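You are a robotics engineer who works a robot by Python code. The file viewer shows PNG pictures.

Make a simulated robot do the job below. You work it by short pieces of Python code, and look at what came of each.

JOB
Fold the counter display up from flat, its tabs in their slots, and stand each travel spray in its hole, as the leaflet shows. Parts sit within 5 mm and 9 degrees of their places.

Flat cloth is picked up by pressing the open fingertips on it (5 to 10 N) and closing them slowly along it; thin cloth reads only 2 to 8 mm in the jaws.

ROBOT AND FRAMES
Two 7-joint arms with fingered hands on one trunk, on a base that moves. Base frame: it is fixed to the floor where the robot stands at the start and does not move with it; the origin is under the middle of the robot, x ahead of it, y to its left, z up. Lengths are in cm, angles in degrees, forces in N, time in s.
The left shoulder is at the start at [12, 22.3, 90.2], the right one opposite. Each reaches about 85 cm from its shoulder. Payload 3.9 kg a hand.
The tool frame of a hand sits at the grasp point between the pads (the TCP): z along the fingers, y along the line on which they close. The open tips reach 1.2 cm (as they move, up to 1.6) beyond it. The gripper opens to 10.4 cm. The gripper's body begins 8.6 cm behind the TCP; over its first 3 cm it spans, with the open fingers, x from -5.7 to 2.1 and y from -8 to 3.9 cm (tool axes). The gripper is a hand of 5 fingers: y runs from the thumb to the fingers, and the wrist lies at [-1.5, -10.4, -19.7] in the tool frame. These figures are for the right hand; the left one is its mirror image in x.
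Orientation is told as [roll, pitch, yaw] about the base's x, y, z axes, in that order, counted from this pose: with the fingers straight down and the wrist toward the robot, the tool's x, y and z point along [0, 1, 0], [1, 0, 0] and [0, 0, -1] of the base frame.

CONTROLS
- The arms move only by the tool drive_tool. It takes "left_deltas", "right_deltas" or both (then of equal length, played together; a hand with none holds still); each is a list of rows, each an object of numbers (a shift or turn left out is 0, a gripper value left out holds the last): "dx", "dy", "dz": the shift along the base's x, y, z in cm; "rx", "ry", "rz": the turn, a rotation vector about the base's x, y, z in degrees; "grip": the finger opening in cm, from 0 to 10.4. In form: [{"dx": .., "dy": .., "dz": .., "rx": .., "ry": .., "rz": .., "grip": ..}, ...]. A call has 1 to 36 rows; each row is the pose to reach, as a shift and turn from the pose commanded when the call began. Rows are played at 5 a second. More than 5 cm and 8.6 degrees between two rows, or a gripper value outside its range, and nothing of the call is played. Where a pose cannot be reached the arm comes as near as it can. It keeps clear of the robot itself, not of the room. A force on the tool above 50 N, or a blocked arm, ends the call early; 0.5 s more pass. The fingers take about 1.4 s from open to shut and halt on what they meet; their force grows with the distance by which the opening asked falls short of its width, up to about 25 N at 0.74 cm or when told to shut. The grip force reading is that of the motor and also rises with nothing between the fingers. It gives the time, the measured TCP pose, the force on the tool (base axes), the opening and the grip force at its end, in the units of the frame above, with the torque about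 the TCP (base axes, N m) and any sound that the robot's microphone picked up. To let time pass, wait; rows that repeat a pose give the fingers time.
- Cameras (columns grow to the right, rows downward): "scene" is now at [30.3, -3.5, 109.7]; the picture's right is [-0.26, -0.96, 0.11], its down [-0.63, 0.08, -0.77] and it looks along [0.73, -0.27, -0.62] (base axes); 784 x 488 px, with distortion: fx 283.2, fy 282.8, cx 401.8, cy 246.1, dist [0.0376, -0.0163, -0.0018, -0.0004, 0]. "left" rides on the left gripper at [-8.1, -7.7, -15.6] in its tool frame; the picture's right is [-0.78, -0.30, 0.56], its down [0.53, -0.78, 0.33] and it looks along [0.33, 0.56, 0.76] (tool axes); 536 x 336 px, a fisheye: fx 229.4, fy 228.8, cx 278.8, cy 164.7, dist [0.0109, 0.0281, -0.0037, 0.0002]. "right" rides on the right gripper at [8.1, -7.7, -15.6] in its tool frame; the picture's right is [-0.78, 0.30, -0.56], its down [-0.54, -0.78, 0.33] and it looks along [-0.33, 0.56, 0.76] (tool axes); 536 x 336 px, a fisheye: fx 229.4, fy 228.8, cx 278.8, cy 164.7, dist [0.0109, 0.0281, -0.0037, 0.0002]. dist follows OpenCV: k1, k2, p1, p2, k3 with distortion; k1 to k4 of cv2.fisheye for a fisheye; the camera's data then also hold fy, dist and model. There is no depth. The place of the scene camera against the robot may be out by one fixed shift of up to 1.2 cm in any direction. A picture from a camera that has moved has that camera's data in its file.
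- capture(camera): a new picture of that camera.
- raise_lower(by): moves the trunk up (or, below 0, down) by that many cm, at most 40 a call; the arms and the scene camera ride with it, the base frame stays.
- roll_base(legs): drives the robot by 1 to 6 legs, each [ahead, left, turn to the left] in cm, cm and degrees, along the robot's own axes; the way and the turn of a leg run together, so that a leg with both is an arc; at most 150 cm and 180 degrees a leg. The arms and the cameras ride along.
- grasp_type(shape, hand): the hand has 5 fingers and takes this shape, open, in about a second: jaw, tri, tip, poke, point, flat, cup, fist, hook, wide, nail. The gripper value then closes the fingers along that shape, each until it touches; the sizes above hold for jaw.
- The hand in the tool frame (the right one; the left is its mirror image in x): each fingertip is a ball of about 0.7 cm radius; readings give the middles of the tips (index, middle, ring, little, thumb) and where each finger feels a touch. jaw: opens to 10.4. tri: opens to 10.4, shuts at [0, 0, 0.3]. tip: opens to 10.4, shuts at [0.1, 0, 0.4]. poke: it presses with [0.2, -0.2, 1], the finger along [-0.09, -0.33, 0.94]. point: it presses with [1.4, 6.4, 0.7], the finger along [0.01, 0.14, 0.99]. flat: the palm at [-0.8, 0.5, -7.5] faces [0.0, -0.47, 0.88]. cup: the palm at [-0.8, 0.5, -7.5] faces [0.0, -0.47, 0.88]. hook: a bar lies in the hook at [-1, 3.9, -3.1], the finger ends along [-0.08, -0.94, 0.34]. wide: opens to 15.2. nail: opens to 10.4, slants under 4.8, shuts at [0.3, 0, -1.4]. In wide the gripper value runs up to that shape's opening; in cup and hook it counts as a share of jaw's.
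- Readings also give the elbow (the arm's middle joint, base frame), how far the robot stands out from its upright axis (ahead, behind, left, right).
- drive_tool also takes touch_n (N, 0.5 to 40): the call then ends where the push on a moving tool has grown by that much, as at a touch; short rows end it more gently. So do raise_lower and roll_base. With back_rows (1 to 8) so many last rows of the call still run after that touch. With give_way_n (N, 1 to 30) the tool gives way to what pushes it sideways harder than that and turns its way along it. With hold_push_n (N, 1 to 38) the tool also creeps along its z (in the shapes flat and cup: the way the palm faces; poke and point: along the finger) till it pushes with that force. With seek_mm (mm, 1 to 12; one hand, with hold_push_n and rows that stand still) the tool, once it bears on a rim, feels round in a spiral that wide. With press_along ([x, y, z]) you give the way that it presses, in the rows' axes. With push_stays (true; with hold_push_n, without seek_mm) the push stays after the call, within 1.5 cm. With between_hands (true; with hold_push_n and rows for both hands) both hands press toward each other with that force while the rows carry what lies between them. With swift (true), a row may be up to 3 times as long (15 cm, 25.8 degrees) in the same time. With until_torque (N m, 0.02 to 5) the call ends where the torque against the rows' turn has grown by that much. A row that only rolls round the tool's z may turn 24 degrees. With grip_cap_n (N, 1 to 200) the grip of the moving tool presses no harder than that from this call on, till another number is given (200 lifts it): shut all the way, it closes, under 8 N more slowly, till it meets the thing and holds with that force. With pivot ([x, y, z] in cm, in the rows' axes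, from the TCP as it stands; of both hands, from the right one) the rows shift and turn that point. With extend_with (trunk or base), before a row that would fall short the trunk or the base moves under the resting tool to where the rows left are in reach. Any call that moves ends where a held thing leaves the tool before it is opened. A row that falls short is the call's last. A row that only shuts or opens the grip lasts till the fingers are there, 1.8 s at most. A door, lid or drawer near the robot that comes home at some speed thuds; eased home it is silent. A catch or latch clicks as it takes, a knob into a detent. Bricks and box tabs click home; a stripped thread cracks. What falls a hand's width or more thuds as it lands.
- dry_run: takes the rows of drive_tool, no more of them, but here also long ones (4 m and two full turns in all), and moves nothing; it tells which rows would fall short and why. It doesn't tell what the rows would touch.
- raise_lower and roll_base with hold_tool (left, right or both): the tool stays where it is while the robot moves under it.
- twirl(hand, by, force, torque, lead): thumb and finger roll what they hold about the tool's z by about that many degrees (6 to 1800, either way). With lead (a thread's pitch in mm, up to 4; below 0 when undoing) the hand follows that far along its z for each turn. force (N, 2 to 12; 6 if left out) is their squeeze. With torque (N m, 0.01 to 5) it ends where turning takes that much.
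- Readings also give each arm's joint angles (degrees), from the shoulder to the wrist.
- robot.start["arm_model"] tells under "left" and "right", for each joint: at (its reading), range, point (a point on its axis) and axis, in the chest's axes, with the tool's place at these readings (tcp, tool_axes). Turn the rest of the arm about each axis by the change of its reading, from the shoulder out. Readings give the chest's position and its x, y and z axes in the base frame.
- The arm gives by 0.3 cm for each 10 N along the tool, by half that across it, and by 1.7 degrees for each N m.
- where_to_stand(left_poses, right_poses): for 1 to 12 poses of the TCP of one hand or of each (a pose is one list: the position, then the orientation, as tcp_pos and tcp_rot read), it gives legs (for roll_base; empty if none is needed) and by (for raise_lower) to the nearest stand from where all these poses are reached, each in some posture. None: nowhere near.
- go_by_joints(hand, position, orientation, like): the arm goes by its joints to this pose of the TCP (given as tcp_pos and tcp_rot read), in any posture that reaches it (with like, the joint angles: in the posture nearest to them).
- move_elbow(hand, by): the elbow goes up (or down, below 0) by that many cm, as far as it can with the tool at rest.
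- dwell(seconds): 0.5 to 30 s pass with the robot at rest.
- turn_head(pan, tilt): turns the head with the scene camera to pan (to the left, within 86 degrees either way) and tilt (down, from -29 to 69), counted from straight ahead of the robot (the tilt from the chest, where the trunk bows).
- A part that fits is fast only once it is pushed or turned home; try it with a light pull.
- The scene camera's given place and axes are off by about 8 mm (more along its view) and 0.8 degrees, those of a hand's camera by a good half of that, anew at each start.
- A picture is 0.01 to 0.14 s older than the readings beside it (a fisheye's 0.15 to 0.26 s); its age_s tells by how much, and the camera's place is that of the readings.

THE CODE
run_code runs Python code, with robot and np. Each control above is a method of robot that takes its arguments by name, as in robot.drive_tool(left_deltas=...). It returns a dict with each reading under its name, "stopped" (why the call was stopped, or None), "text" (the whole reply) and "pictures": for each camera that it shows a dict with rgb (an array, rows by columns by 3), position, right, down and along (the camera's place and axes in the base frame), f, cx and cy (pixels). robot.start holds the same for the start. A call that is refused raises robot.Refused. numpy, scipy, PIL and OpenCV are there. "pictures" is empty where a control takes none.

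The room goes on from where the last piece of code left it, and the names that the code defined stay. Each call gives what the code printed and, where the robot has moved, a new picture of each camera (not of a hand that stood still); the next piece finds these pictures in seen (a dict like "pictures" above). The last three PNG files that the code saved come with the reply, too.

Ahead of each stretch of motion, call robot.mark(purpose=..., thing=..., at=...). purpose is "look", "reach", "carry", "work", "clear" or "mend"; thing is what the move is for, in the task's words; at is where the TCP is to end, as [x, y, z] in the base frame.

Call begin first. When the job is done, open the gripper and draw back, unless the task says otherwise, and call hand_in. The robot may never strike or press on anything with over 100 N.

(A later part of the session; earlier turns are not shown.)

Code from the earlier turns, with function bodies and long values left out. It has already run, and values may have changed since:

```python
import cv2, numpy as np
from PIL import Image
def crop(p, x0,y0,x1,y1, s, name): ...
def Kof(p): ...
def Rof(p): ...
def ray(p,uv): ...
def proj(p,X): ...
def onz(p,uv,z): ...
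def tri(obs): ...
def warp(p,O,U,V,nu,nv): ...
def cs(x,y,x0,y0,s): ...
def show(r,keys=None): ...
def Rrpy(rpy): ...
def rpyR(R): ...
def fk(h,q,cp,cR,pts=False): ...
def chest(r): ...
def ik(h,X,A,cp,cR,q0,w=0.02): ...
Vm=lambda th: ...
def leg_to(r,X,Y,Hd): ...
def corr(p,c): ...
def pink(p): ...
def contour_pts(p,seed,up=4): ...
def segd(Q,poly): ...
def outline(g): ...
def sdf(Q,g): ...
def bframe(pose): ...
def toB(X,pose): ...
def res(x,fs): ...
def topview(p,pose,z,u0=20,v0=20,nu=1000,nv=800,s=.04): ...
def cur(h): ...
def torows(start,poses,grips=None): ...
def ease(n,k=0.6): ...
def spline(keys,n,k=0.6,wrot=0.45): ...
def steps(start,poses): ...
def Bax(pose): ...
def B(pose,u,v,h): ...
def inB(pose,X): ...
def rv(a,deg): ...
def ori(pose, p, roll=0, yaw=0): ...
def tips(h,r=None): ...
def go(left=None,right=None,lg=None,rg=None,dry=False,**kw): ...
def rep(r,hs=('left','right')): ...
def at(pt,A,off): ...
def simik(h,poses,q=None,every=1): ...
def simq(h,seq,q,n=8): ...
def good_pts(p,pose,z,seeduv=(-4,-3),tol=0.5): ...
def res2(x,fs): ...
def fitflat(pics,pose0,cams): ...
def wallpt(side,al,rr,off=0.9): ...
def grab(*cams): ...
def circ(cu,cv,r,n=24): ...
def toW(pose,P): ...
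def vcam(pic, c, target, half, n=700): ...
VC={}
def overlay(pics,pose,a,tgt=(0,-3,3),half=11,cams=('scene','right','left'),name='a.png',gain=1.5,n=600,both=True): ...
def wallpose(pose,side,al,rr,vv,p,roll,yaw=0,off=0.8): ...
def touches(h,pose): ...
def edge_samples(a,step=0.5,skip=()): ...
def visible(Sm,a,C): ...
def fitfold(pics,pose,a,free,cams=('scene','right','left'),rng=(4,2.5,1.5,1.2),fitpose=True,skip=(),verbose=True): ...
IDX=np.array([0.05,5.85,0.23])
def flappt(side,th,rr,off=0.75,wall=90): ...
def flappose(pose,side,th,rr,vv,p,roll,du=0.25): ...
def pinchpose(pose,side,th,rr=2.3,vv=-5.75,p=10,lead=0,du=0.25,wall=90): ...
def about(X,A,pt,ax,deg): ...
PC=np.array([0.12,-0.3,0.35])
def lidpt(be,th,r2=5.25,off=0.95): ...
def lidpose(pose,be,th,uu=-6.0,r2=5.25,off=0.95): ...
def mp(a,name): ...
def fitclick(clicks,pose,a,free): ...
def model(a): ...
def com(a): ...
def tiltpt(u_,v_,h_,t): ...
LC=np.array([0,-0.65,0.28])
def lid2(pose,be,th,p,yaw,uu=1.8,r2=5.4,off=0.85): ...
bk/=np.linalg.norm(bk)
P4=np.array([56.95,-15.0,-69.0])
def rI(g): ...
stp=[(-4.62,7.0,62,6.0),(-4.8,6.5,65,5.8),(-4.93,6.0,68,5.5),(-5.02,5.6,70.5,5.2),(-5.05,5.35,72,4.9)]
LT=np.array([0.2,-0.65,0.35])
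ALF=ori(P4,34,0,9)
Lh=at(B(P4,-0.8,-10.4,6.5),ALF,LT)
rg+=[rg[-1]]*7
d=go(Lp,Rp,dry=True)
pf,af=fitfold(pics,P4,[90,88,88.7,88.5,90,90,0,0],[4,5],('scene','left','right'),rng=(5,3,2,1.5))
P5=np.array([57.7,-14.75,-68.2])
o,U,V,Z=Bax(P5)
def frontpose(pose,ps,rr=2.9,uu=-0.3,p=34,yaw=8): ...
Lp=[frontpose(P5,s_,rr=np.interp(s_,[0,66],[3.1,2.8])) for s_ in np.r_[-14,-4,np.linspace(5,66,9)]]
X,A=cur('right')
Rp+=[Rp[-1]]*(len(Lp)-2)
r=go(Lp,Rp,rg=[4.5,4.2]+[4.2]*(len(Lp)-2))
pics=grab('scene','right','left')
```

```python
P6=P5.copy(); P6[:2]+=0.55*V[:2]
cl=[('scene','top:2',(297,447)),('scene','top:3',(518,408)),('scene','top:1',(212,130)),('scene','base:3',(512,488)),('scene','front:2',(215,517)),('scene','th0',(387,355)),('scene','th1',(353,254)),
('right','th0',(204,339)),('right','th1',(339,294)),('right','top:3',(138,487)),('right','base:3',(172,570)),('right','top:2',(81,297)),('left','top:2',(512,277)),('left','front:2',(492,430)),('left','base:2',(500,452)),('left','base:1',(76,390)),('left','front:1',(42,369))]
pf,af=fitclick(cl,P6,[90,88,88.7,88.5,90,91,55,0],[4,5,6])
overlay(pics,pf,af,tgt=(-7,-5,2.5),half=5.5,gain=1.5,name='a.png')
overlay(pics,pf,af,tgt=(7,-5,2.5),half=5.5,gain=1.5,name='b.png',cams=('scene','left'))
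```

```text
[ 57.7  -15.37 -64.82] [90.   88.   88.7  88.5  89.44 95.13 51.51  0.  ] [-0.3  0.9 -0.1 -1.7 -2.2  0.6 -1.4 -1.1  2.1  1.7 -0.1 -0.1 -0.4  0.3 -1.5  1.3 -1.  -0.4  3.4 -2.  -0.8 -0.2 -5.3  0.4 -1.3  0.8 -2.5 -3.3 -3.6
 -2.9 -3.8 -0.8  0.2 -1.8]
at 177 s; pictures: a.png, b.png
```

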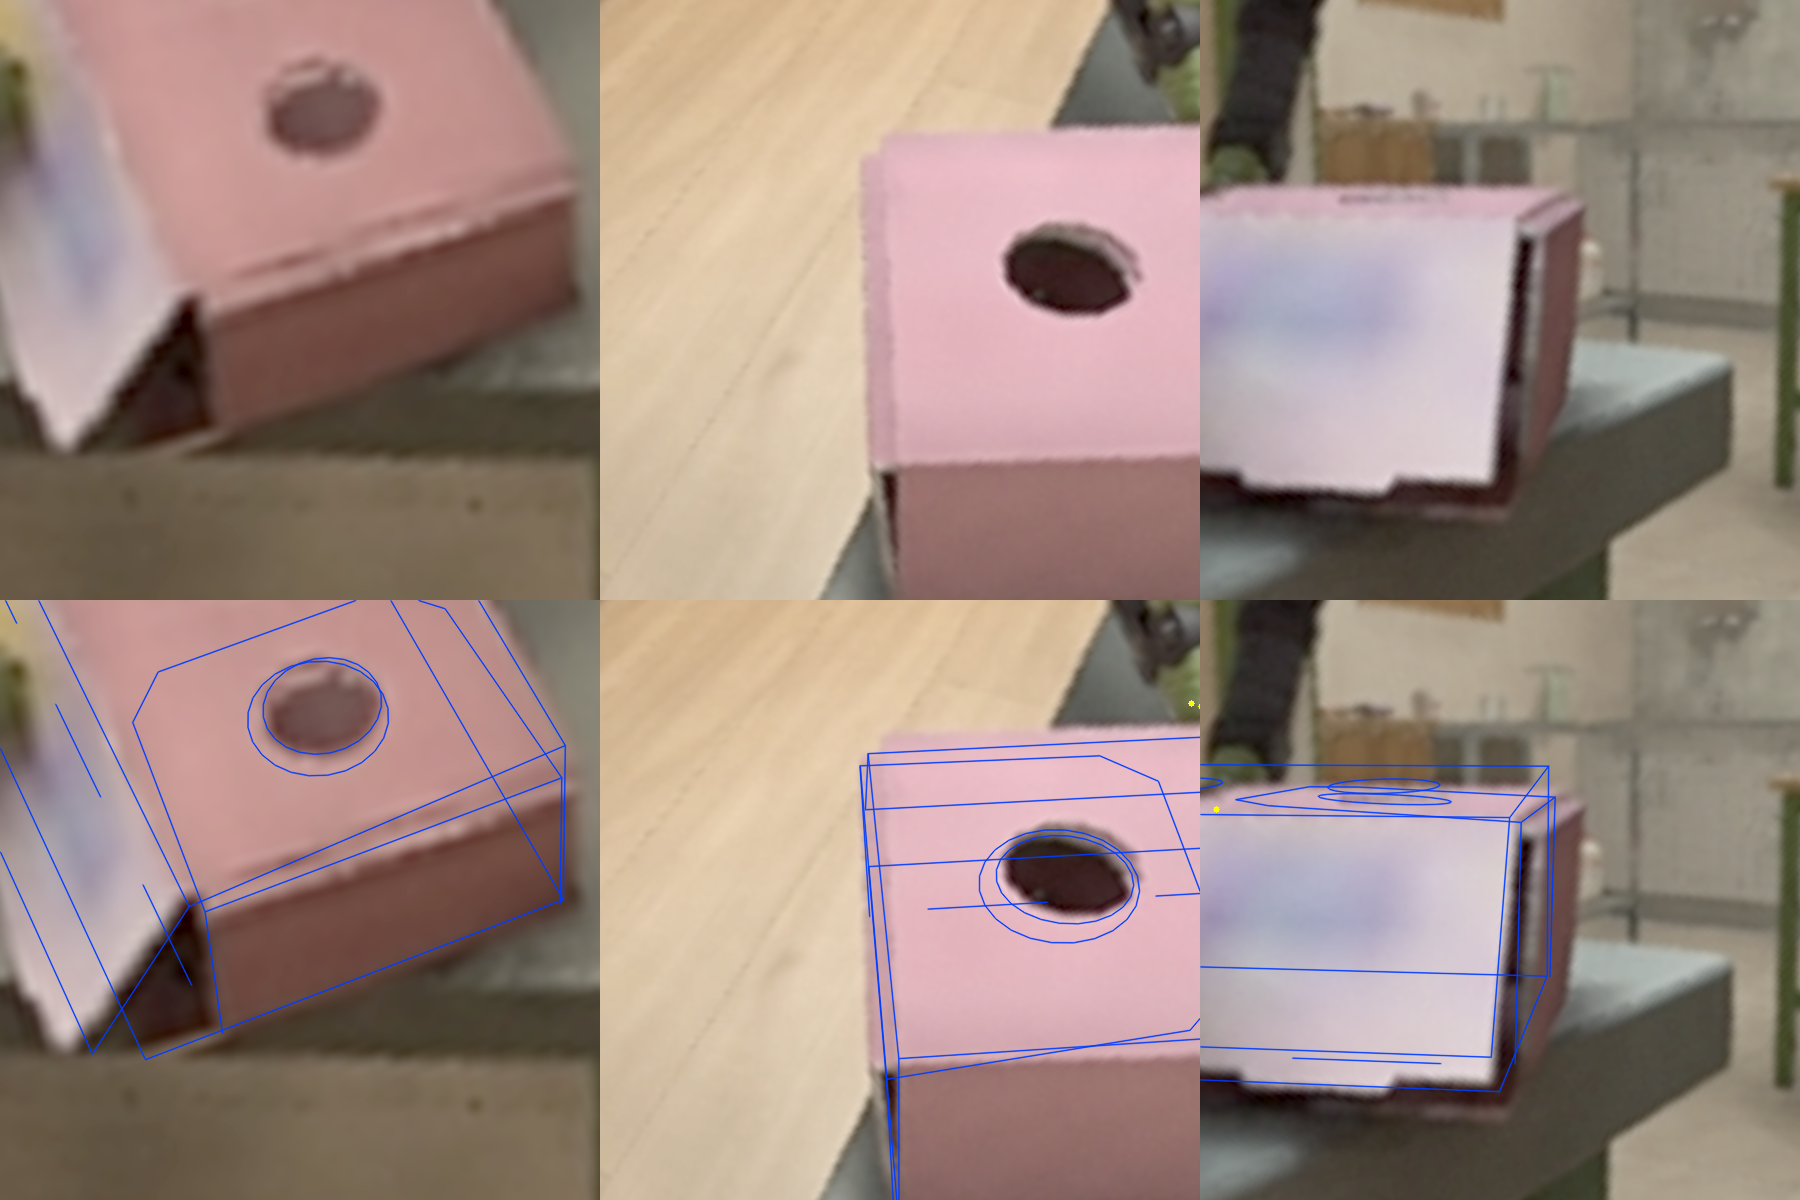

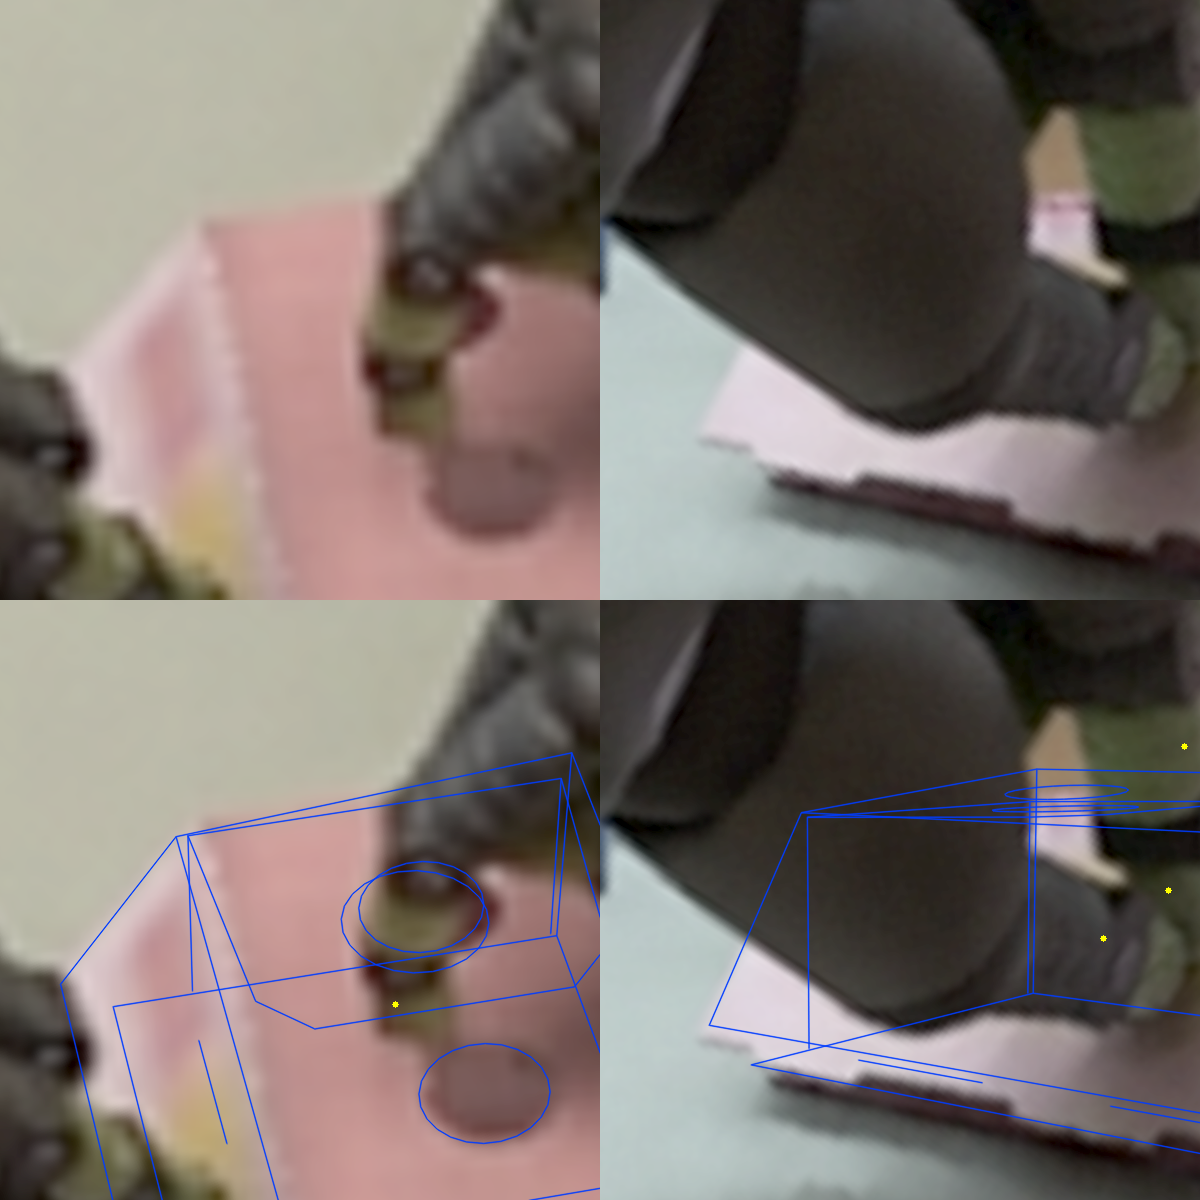

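```python
X,A=cur('left')
Lp=[(X+V*a_+Z*b_+U*c_,A) for a_,b_,c_ in[(.22,-.3,.2),(.48,-.58,.4),(.78,-.82,.6),(1.1,-1.0,.8)]]
r=go(Lp,None,touch_n=8); rep(r); print(inB(P5,tips('right'))[[0,4]],touches('right',P5)); print(inB(P5,tips('left'))[[0,4]],touches('left',P5))
pics=grab('scene','right','left')
def zoom(pics,pose,tgt,half,cams=('scene','right','left'),name='a.png',gain=1.5,n=600):
    out=[]
    for c in cams:
        im,pj,un,p=vcam(pics[c],c,B(pose,*tgt),half,n); VC[c]=(un,p); out.append((255*np.clip(im/255.,0,1)**(1/gain)).astype(np.uint8))
    Image.fromarray(np.hstack(out)).save(name)
zoom(pics,P5,(0,-4,2.5),10); zoom(pics,P5,(-6,-6,2),5,cams=('scene','left'),name='b.png',n=800)
```

```text
t 177.9 stopped: None
>> left joints allow a turn about the tool's z of: [250.0, -160.0]
  left_tcp_pos [65.76, -11.94, 84.5]
  left_tcp_rot [-0.1, -56.4, -150.3]
  left_ft_force [8.2, 4.9, 6.2]
  left_moment [-0.02, 0.08, -0.04]
  left_width 0.0
  left_grip_force 7.7
  left_shape tip
  left_fingertips [[-0.22, 0.28, 0.39], [0.96, -0.24, -5.89], [2.49, -0.46, -6.5], [3.73, -0.47, -7.09], [0.41, -0.49, 0.34]]
  left_touch [[-0.19, 0.15, 0.76], None, None, None, None]
  left_joint angles [62.1, 41.6, -89.3, 77.4, 18.9, 40.9, 45.0]
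  left_elbow [97.44, 22.55, 100.16]
  right_tcp_pos [59.53, -15.71, 87.14]
  right_tcp_rot [-0.2, -17.8, 15.5]
  right_ft_force [-6.6, -3.9, 0.7]
  right_moment [-0.06, 0.13, 0.05]
  right_width 4.48
  right_grip_force 0.0
  right_shape tip
  right_fingertips [[0.0, 2.82, 0.41], [-0.78, -0.46, -4.68], [-2.47, -0.67, -5.53], [-3.54, -0.79, -6.18], [-0.12, -3.22, 0.29]]
  right_touch [None, None, None, None, [-0.07, -2.85, 0.46]]
  right_joint angles [99.6, 18.6, -126.8, 59.7, -1.2, 52.5, 81.3]
  right_elbow [26.84, -0.3, 115.53]
[[ 1.88 -4.14  5.42]
 [ 1.36  1.63  3.69]] [None, None, None, None, array([1.36, 1.22, 3.64])]
[[ 0.23 -8.02  2.32]
 [ 0.79 -8.57  1.71]] [array([ 0.29, -7.79,  2.01]), None, None, None, None]
at 178 s; pictures: scene, left, a.png, b.png
```

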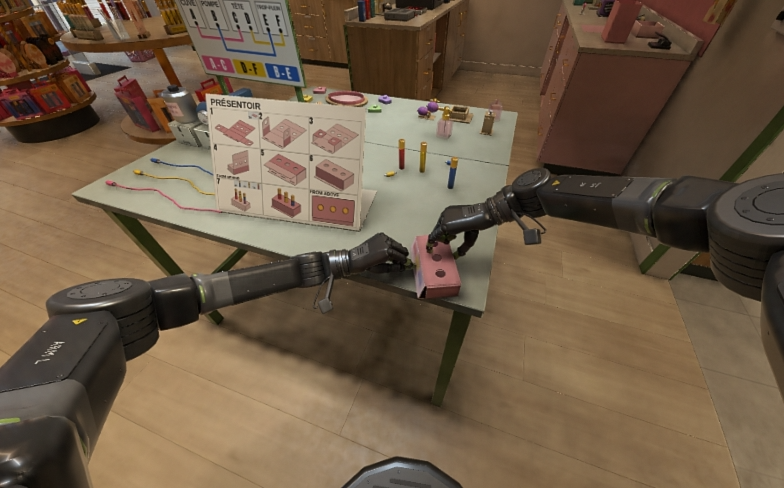

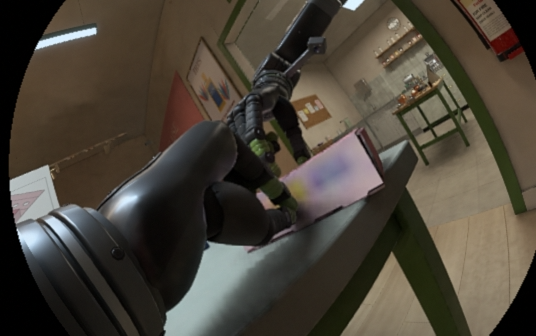

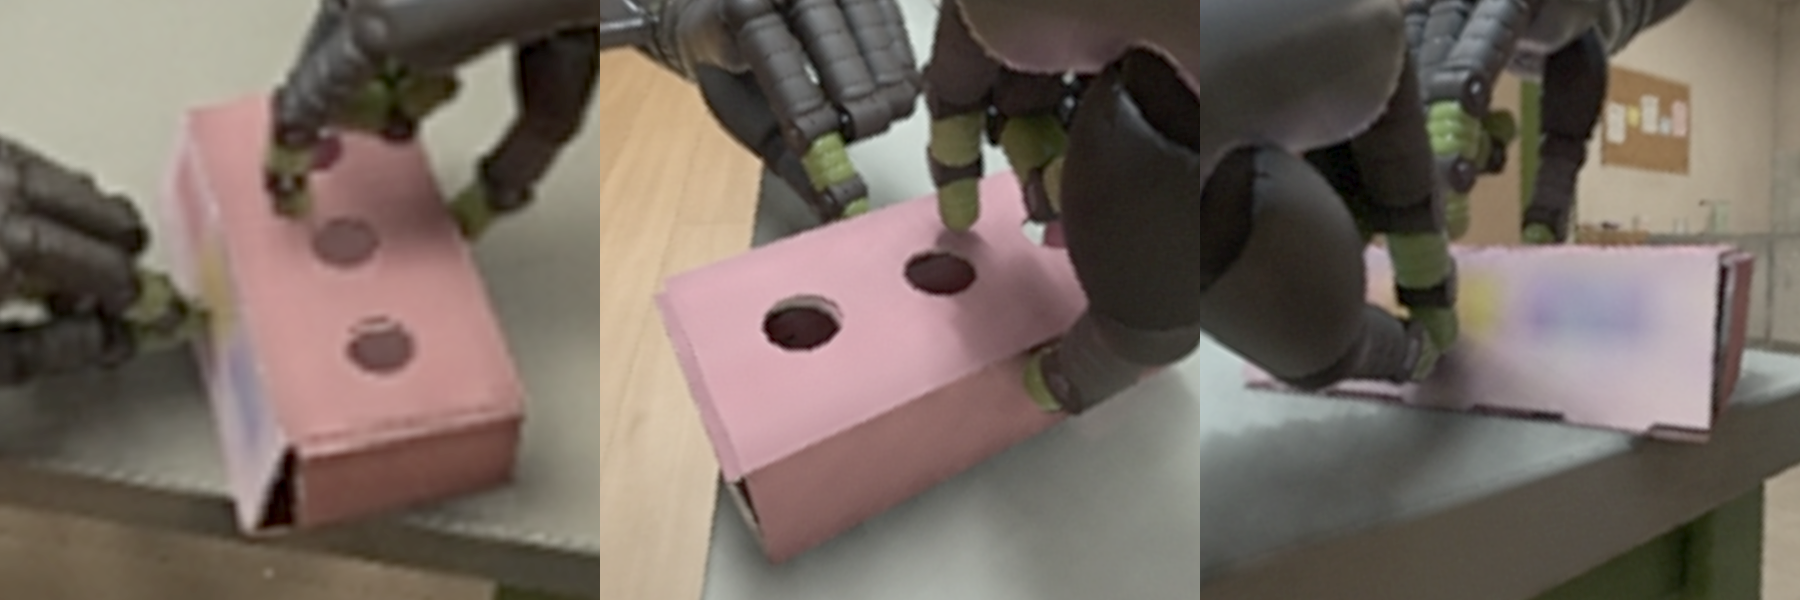

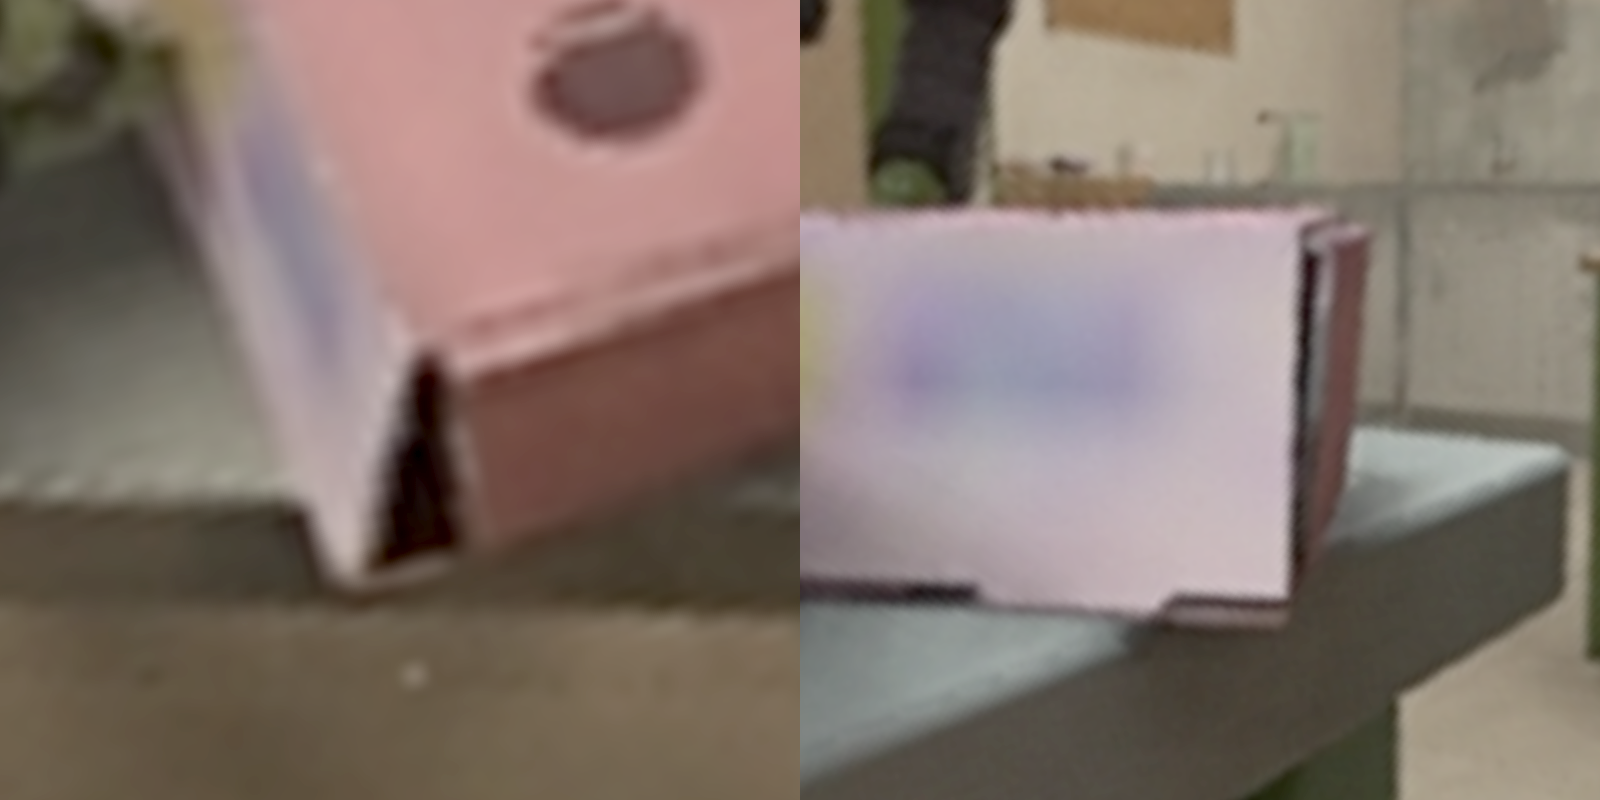

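```python
X,A=cur('left')
Lp=[(X+V*0.2*(i+1)+Z*max(-0.03*(i+1),-.1)+U*0.05*(i+1),A) for i in range(7)]
robot.mark(purpose='work',thing='counter display: push the front wall tabs into their slots',at=[float(a) for a in Lp[-1][0]])
r=go(Lp,None,touch_n=8); rep(r); print(inB(P5,tips('right'))[[0,4]],touches('right',P5)); print(inB(P5,tips('left'))[[0,4]],touches('left',P5))
pics=grab('scene','right','left')
zoom(pics,P5,(0,-3.5,2.5),10); zoom(pics,P5,(-6,-5.5,2),5,cams=('scene','left'),name='b.png',n=800)
```

```text
t 179.4 stopped: stopped in row 5 (left hand): the force on the tool changed by as much as was asked; the commanded pose now lies on the row's line, as far along as the tool got
>> left joints allow a turn about the tool's z of: [250.0, -170.0]
>> stopped in row 5 (left hand): the force on the tool changed by as much as was asked; the commanded pose now lies on the row's line, as far along as the tool got
  left_tcp_pos [65.72, -12.03, 84.62]
  left_tcp_rot [-0.4, -56.5, -150.2]
  left_ft_force [6.2, 3.9, 2.1]
  left_moment [0.0, 0.01, -0.08]
  left_width 0.0
  left_grip_force 7.7
  left_shape tip
  left_fingertips [[-0.31, 0.02, 0.27], [0.96, -0.24, -5.89], [2.49, -0.46, -6.5], [3.73, -0.47, -7.09], [0.42, -0.65, 0.3]]
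  left_joint angles [62.3, 41.5, -89.2, 77.3, 18.8, 41.0, 45.5]
  left_elbow [97.62, 22.33, 100.33]
  right_tcp_pos [59.04, -16.08, 87.06]
  right_tcp_rot [-0.5, -17.2, 15.6]
  right_ft_force [-6.9, -4.4, 1.3]
  right_moment [-0.05, 0.1, 0.05]
  right_width 4.05
  right_grip_force 0.1
  right_shape tip
  right_fingertips [[0.03, 2.84, 0.33], [-0.78, -0.46, -4.68], [-2.47, -0.67, -5.53], [-3.54, -0.79, -6.18], [0.12, -2.53, 0.34]]
  right_touch [[0.31, 3.13, 1.21], None, None, None, [0.18, -2.01, 0.5]]
  right_joint angles [99.9, 18.9, -127.1, 59.7, -1.6, 52.7, 81.3]
  right_elbow [26.3, -0.67, 115.74]
[[ 2.01 -3.55  5.39]
 [ 1.37  1.54  3.79]] [array([ 1.8 , -4.11,  4.63]), None, None, None, array([1.37, 0.99, 3.79])]
[[ 0.18 -8.18  2.3 ]
 [ 0.85 -8.62  1.72]] []
at 179 s; pictures: scene, right, a.png, b.png
```

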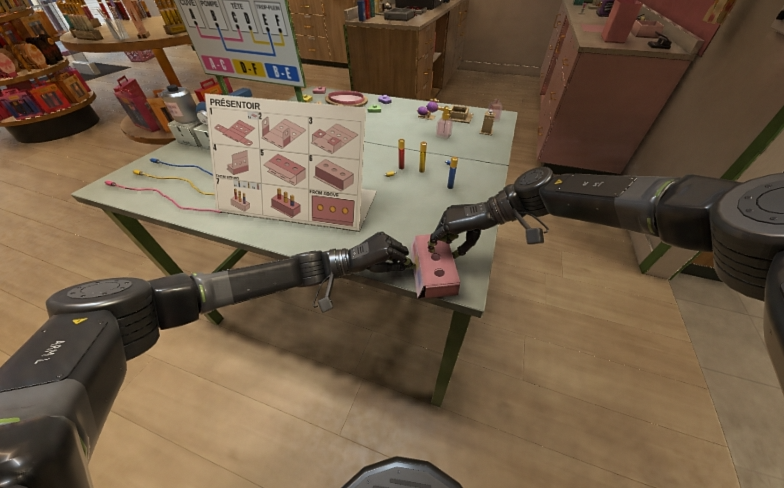

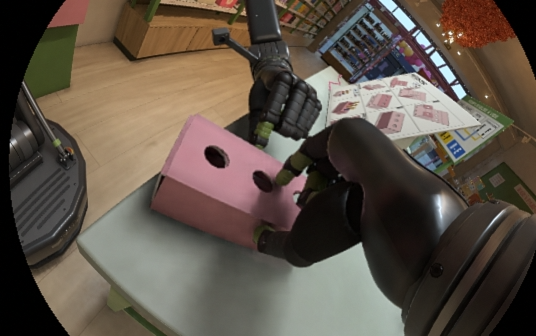

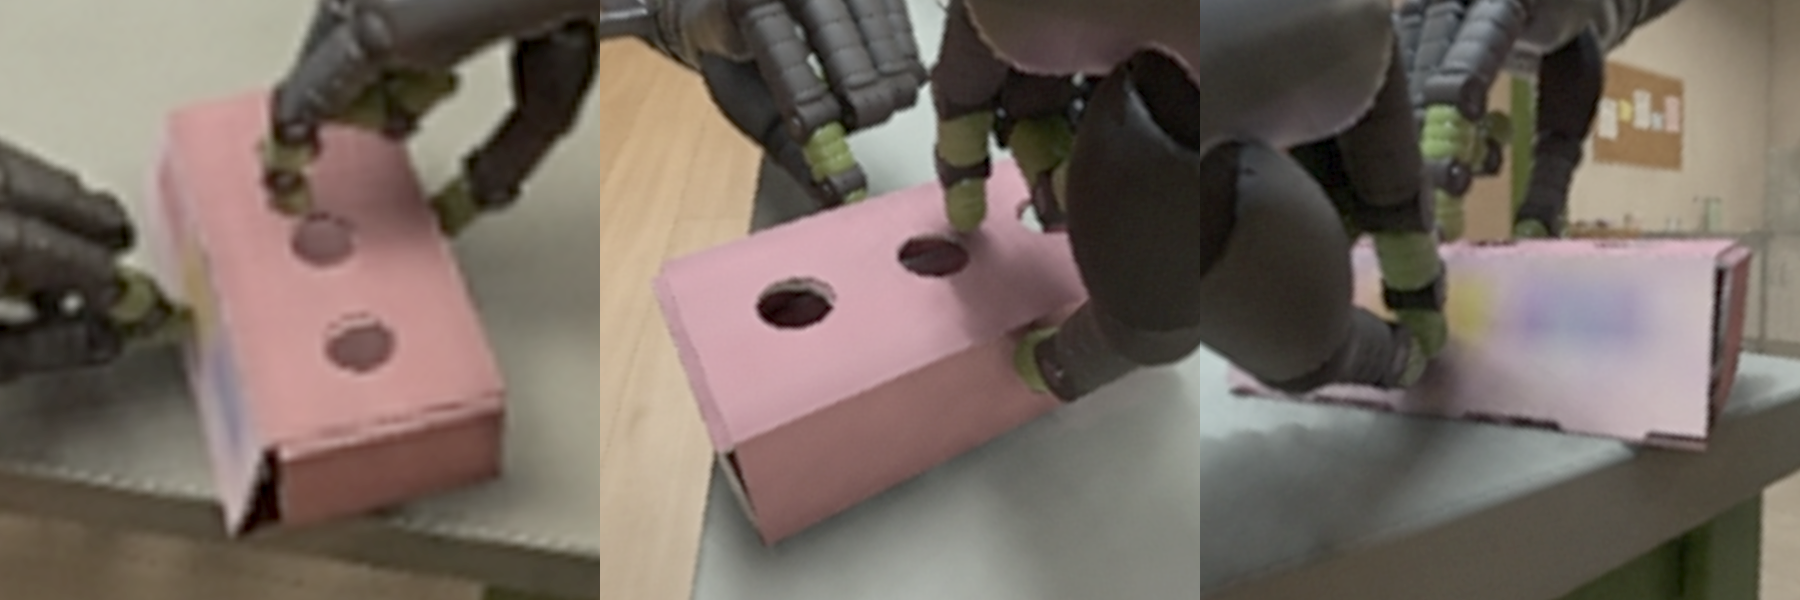

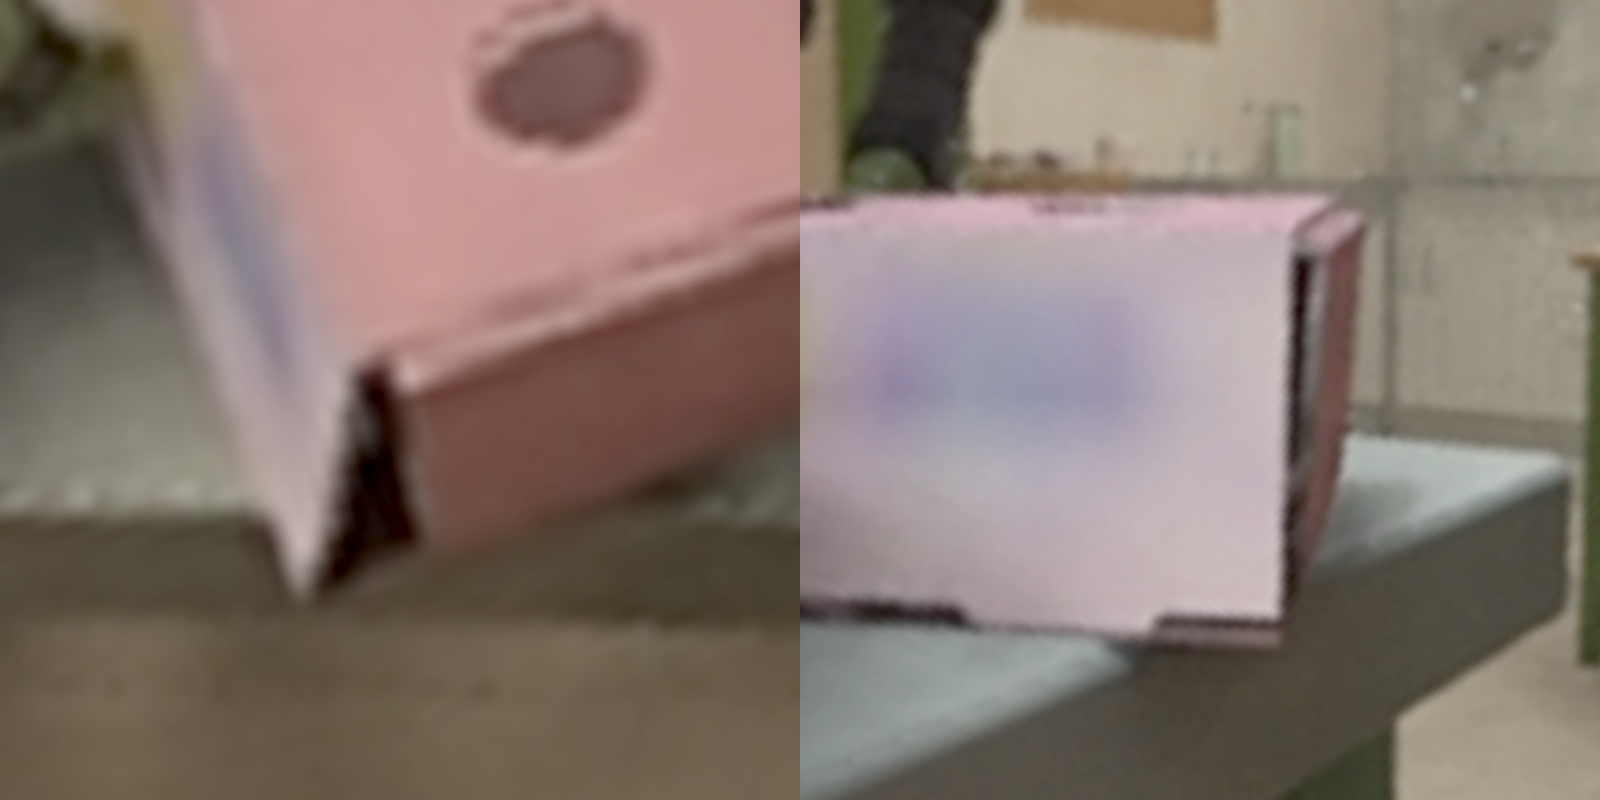

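```python
pics=grab('scene','right','left')
P6=np.array([57.0,-15.1,-68.2])
a6=[90,90,86,90,90,90,71,0]
overlay(pics,P6,a6,tgt=(0,-4,2),half=11,name='a.png')
Image.fromarray(pics['scene']['rgb']).resize((1568,976),Image.LANCZOS).save('b.png')
Image.fromarray(np.hstack([pics['left']['rgb'],pics['right']['rgb']])).resize((2144,672),Image.LANCZOS).save('c.png')
print(LT,LC,PC,IDX)
```

```text
[ 0.2  -0.65  0.35] [ 0.   -0.65  0.28] [ 0.12 -0.3   0.35] [0.05 5.85 0.23]
at 179 s; pictures: a.png, b.png
```

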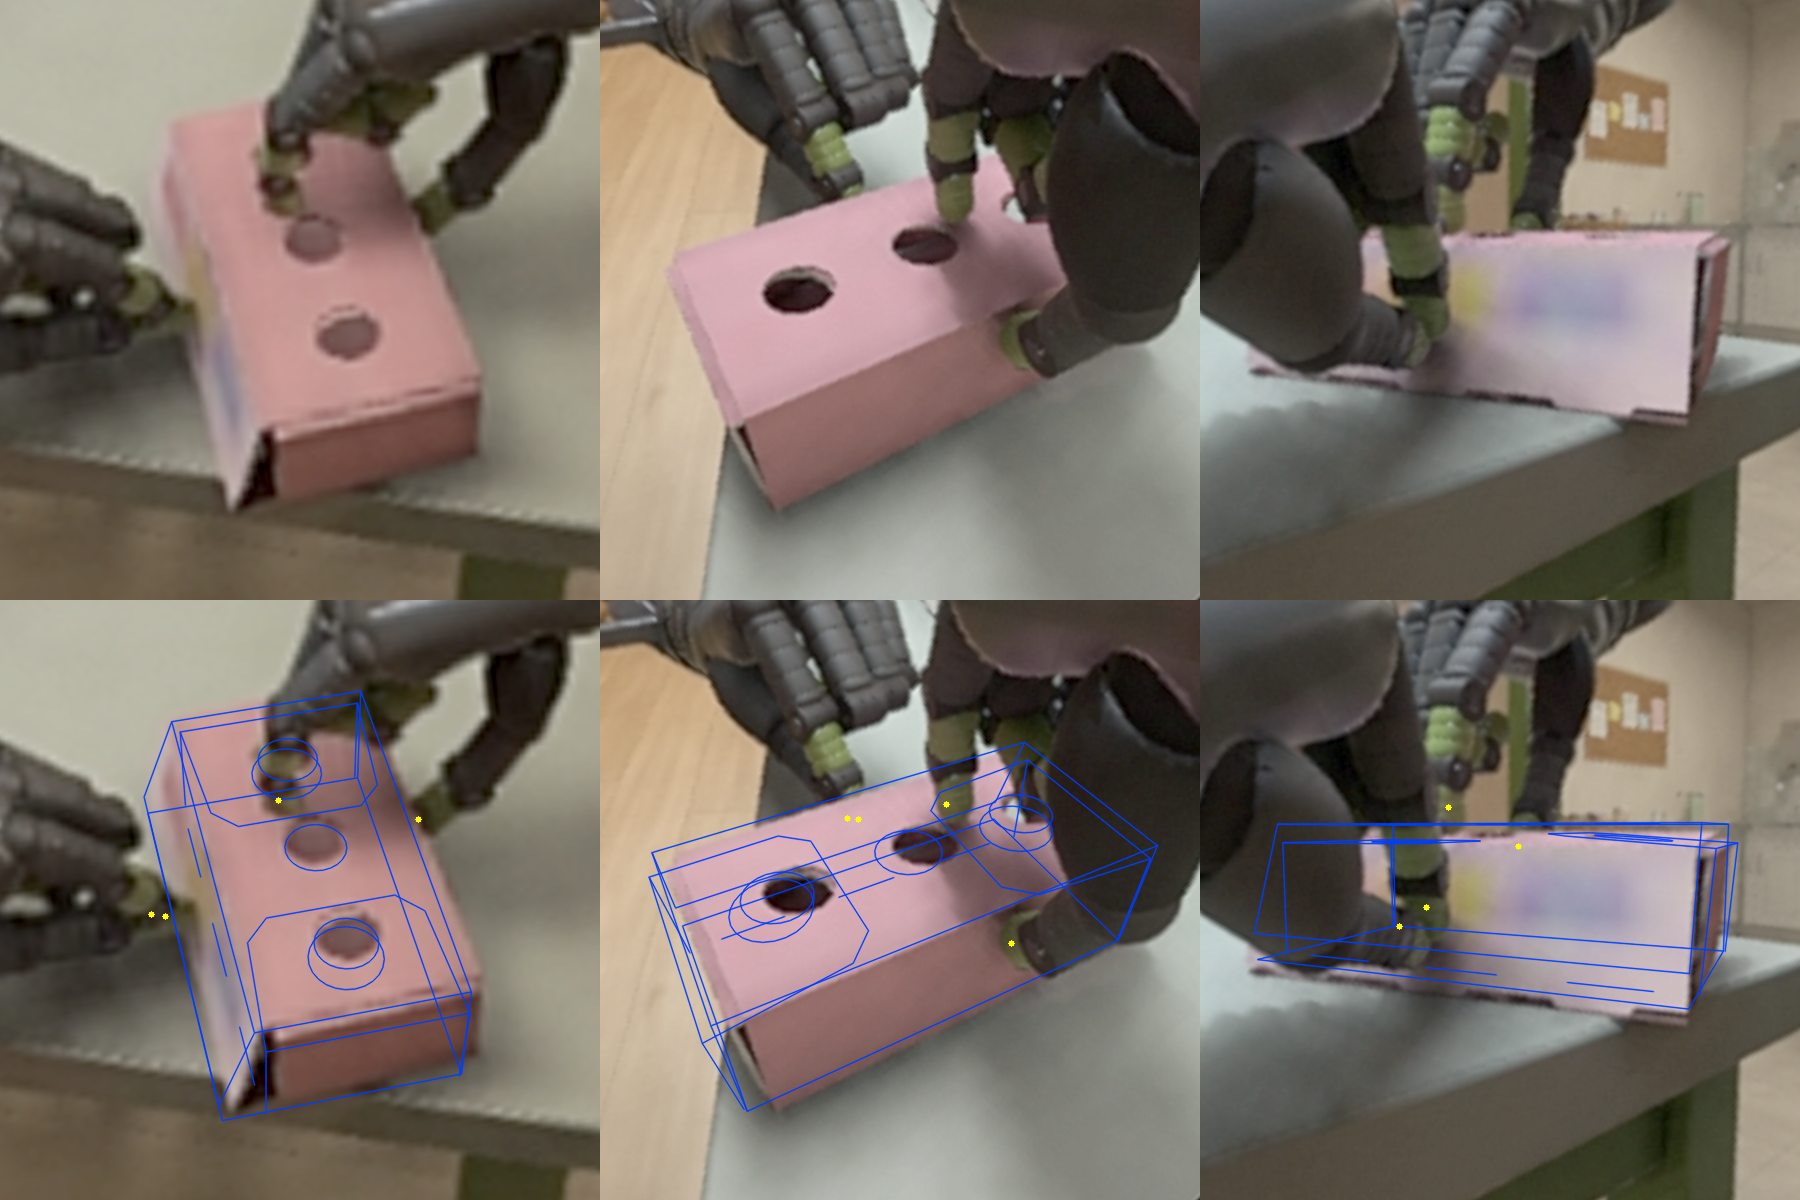

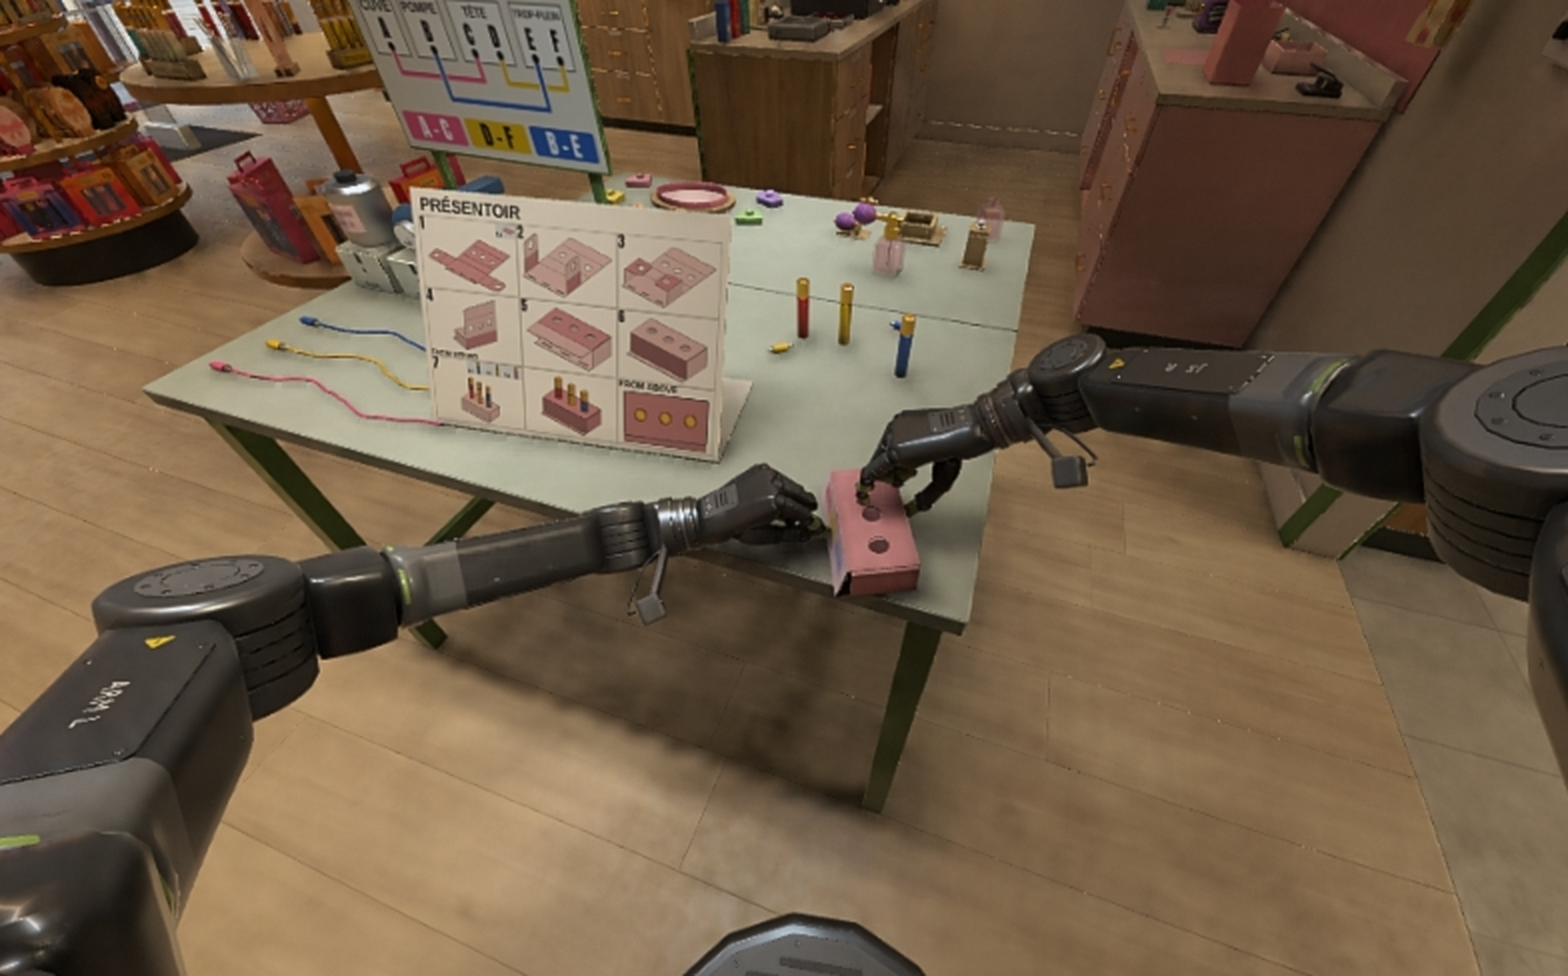

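```python
ims=[grab('left')['left']['rgb'].astype(float) for _ in range(8)]
pl=dict(pics['left']); pl['rgb']=np.mean(ims,0).astype(np.uint8)
ims=[grab('scene')['scene']['rgb'].astype(float) for _ in range(8)]
ps=dict(pics['scene']); ps['rgb']=np.mean(ims,0).astype(np.uint8)
ims=[grab('right')['right']['rgb'].astype(float) for _ in range(8)]
pr=dict(pics['right']); pr['rgb']=np.mean(ims,0).astype(np.uint8)
pa={'left':pl,'scene':ps,'right':pr}
zoom(pa,P6,(-3.5,-8,1.2),6,('left',),'a.png',n=1400,gain=1.8)
zoom(pa,P6,(-7.4,-6,2),4.5,('scene','right'),'b.png',n=900,gain=1.8)
for c in pa: print(c,inB(P6,pa[c]['position']))
```

```text
left [ -9.97 -25.25   4.46]
scene [-40.1  -13.76  51.11]
right [-7.72  9.49 17.44]
at 179 s; pictures: a.png, b.png
```

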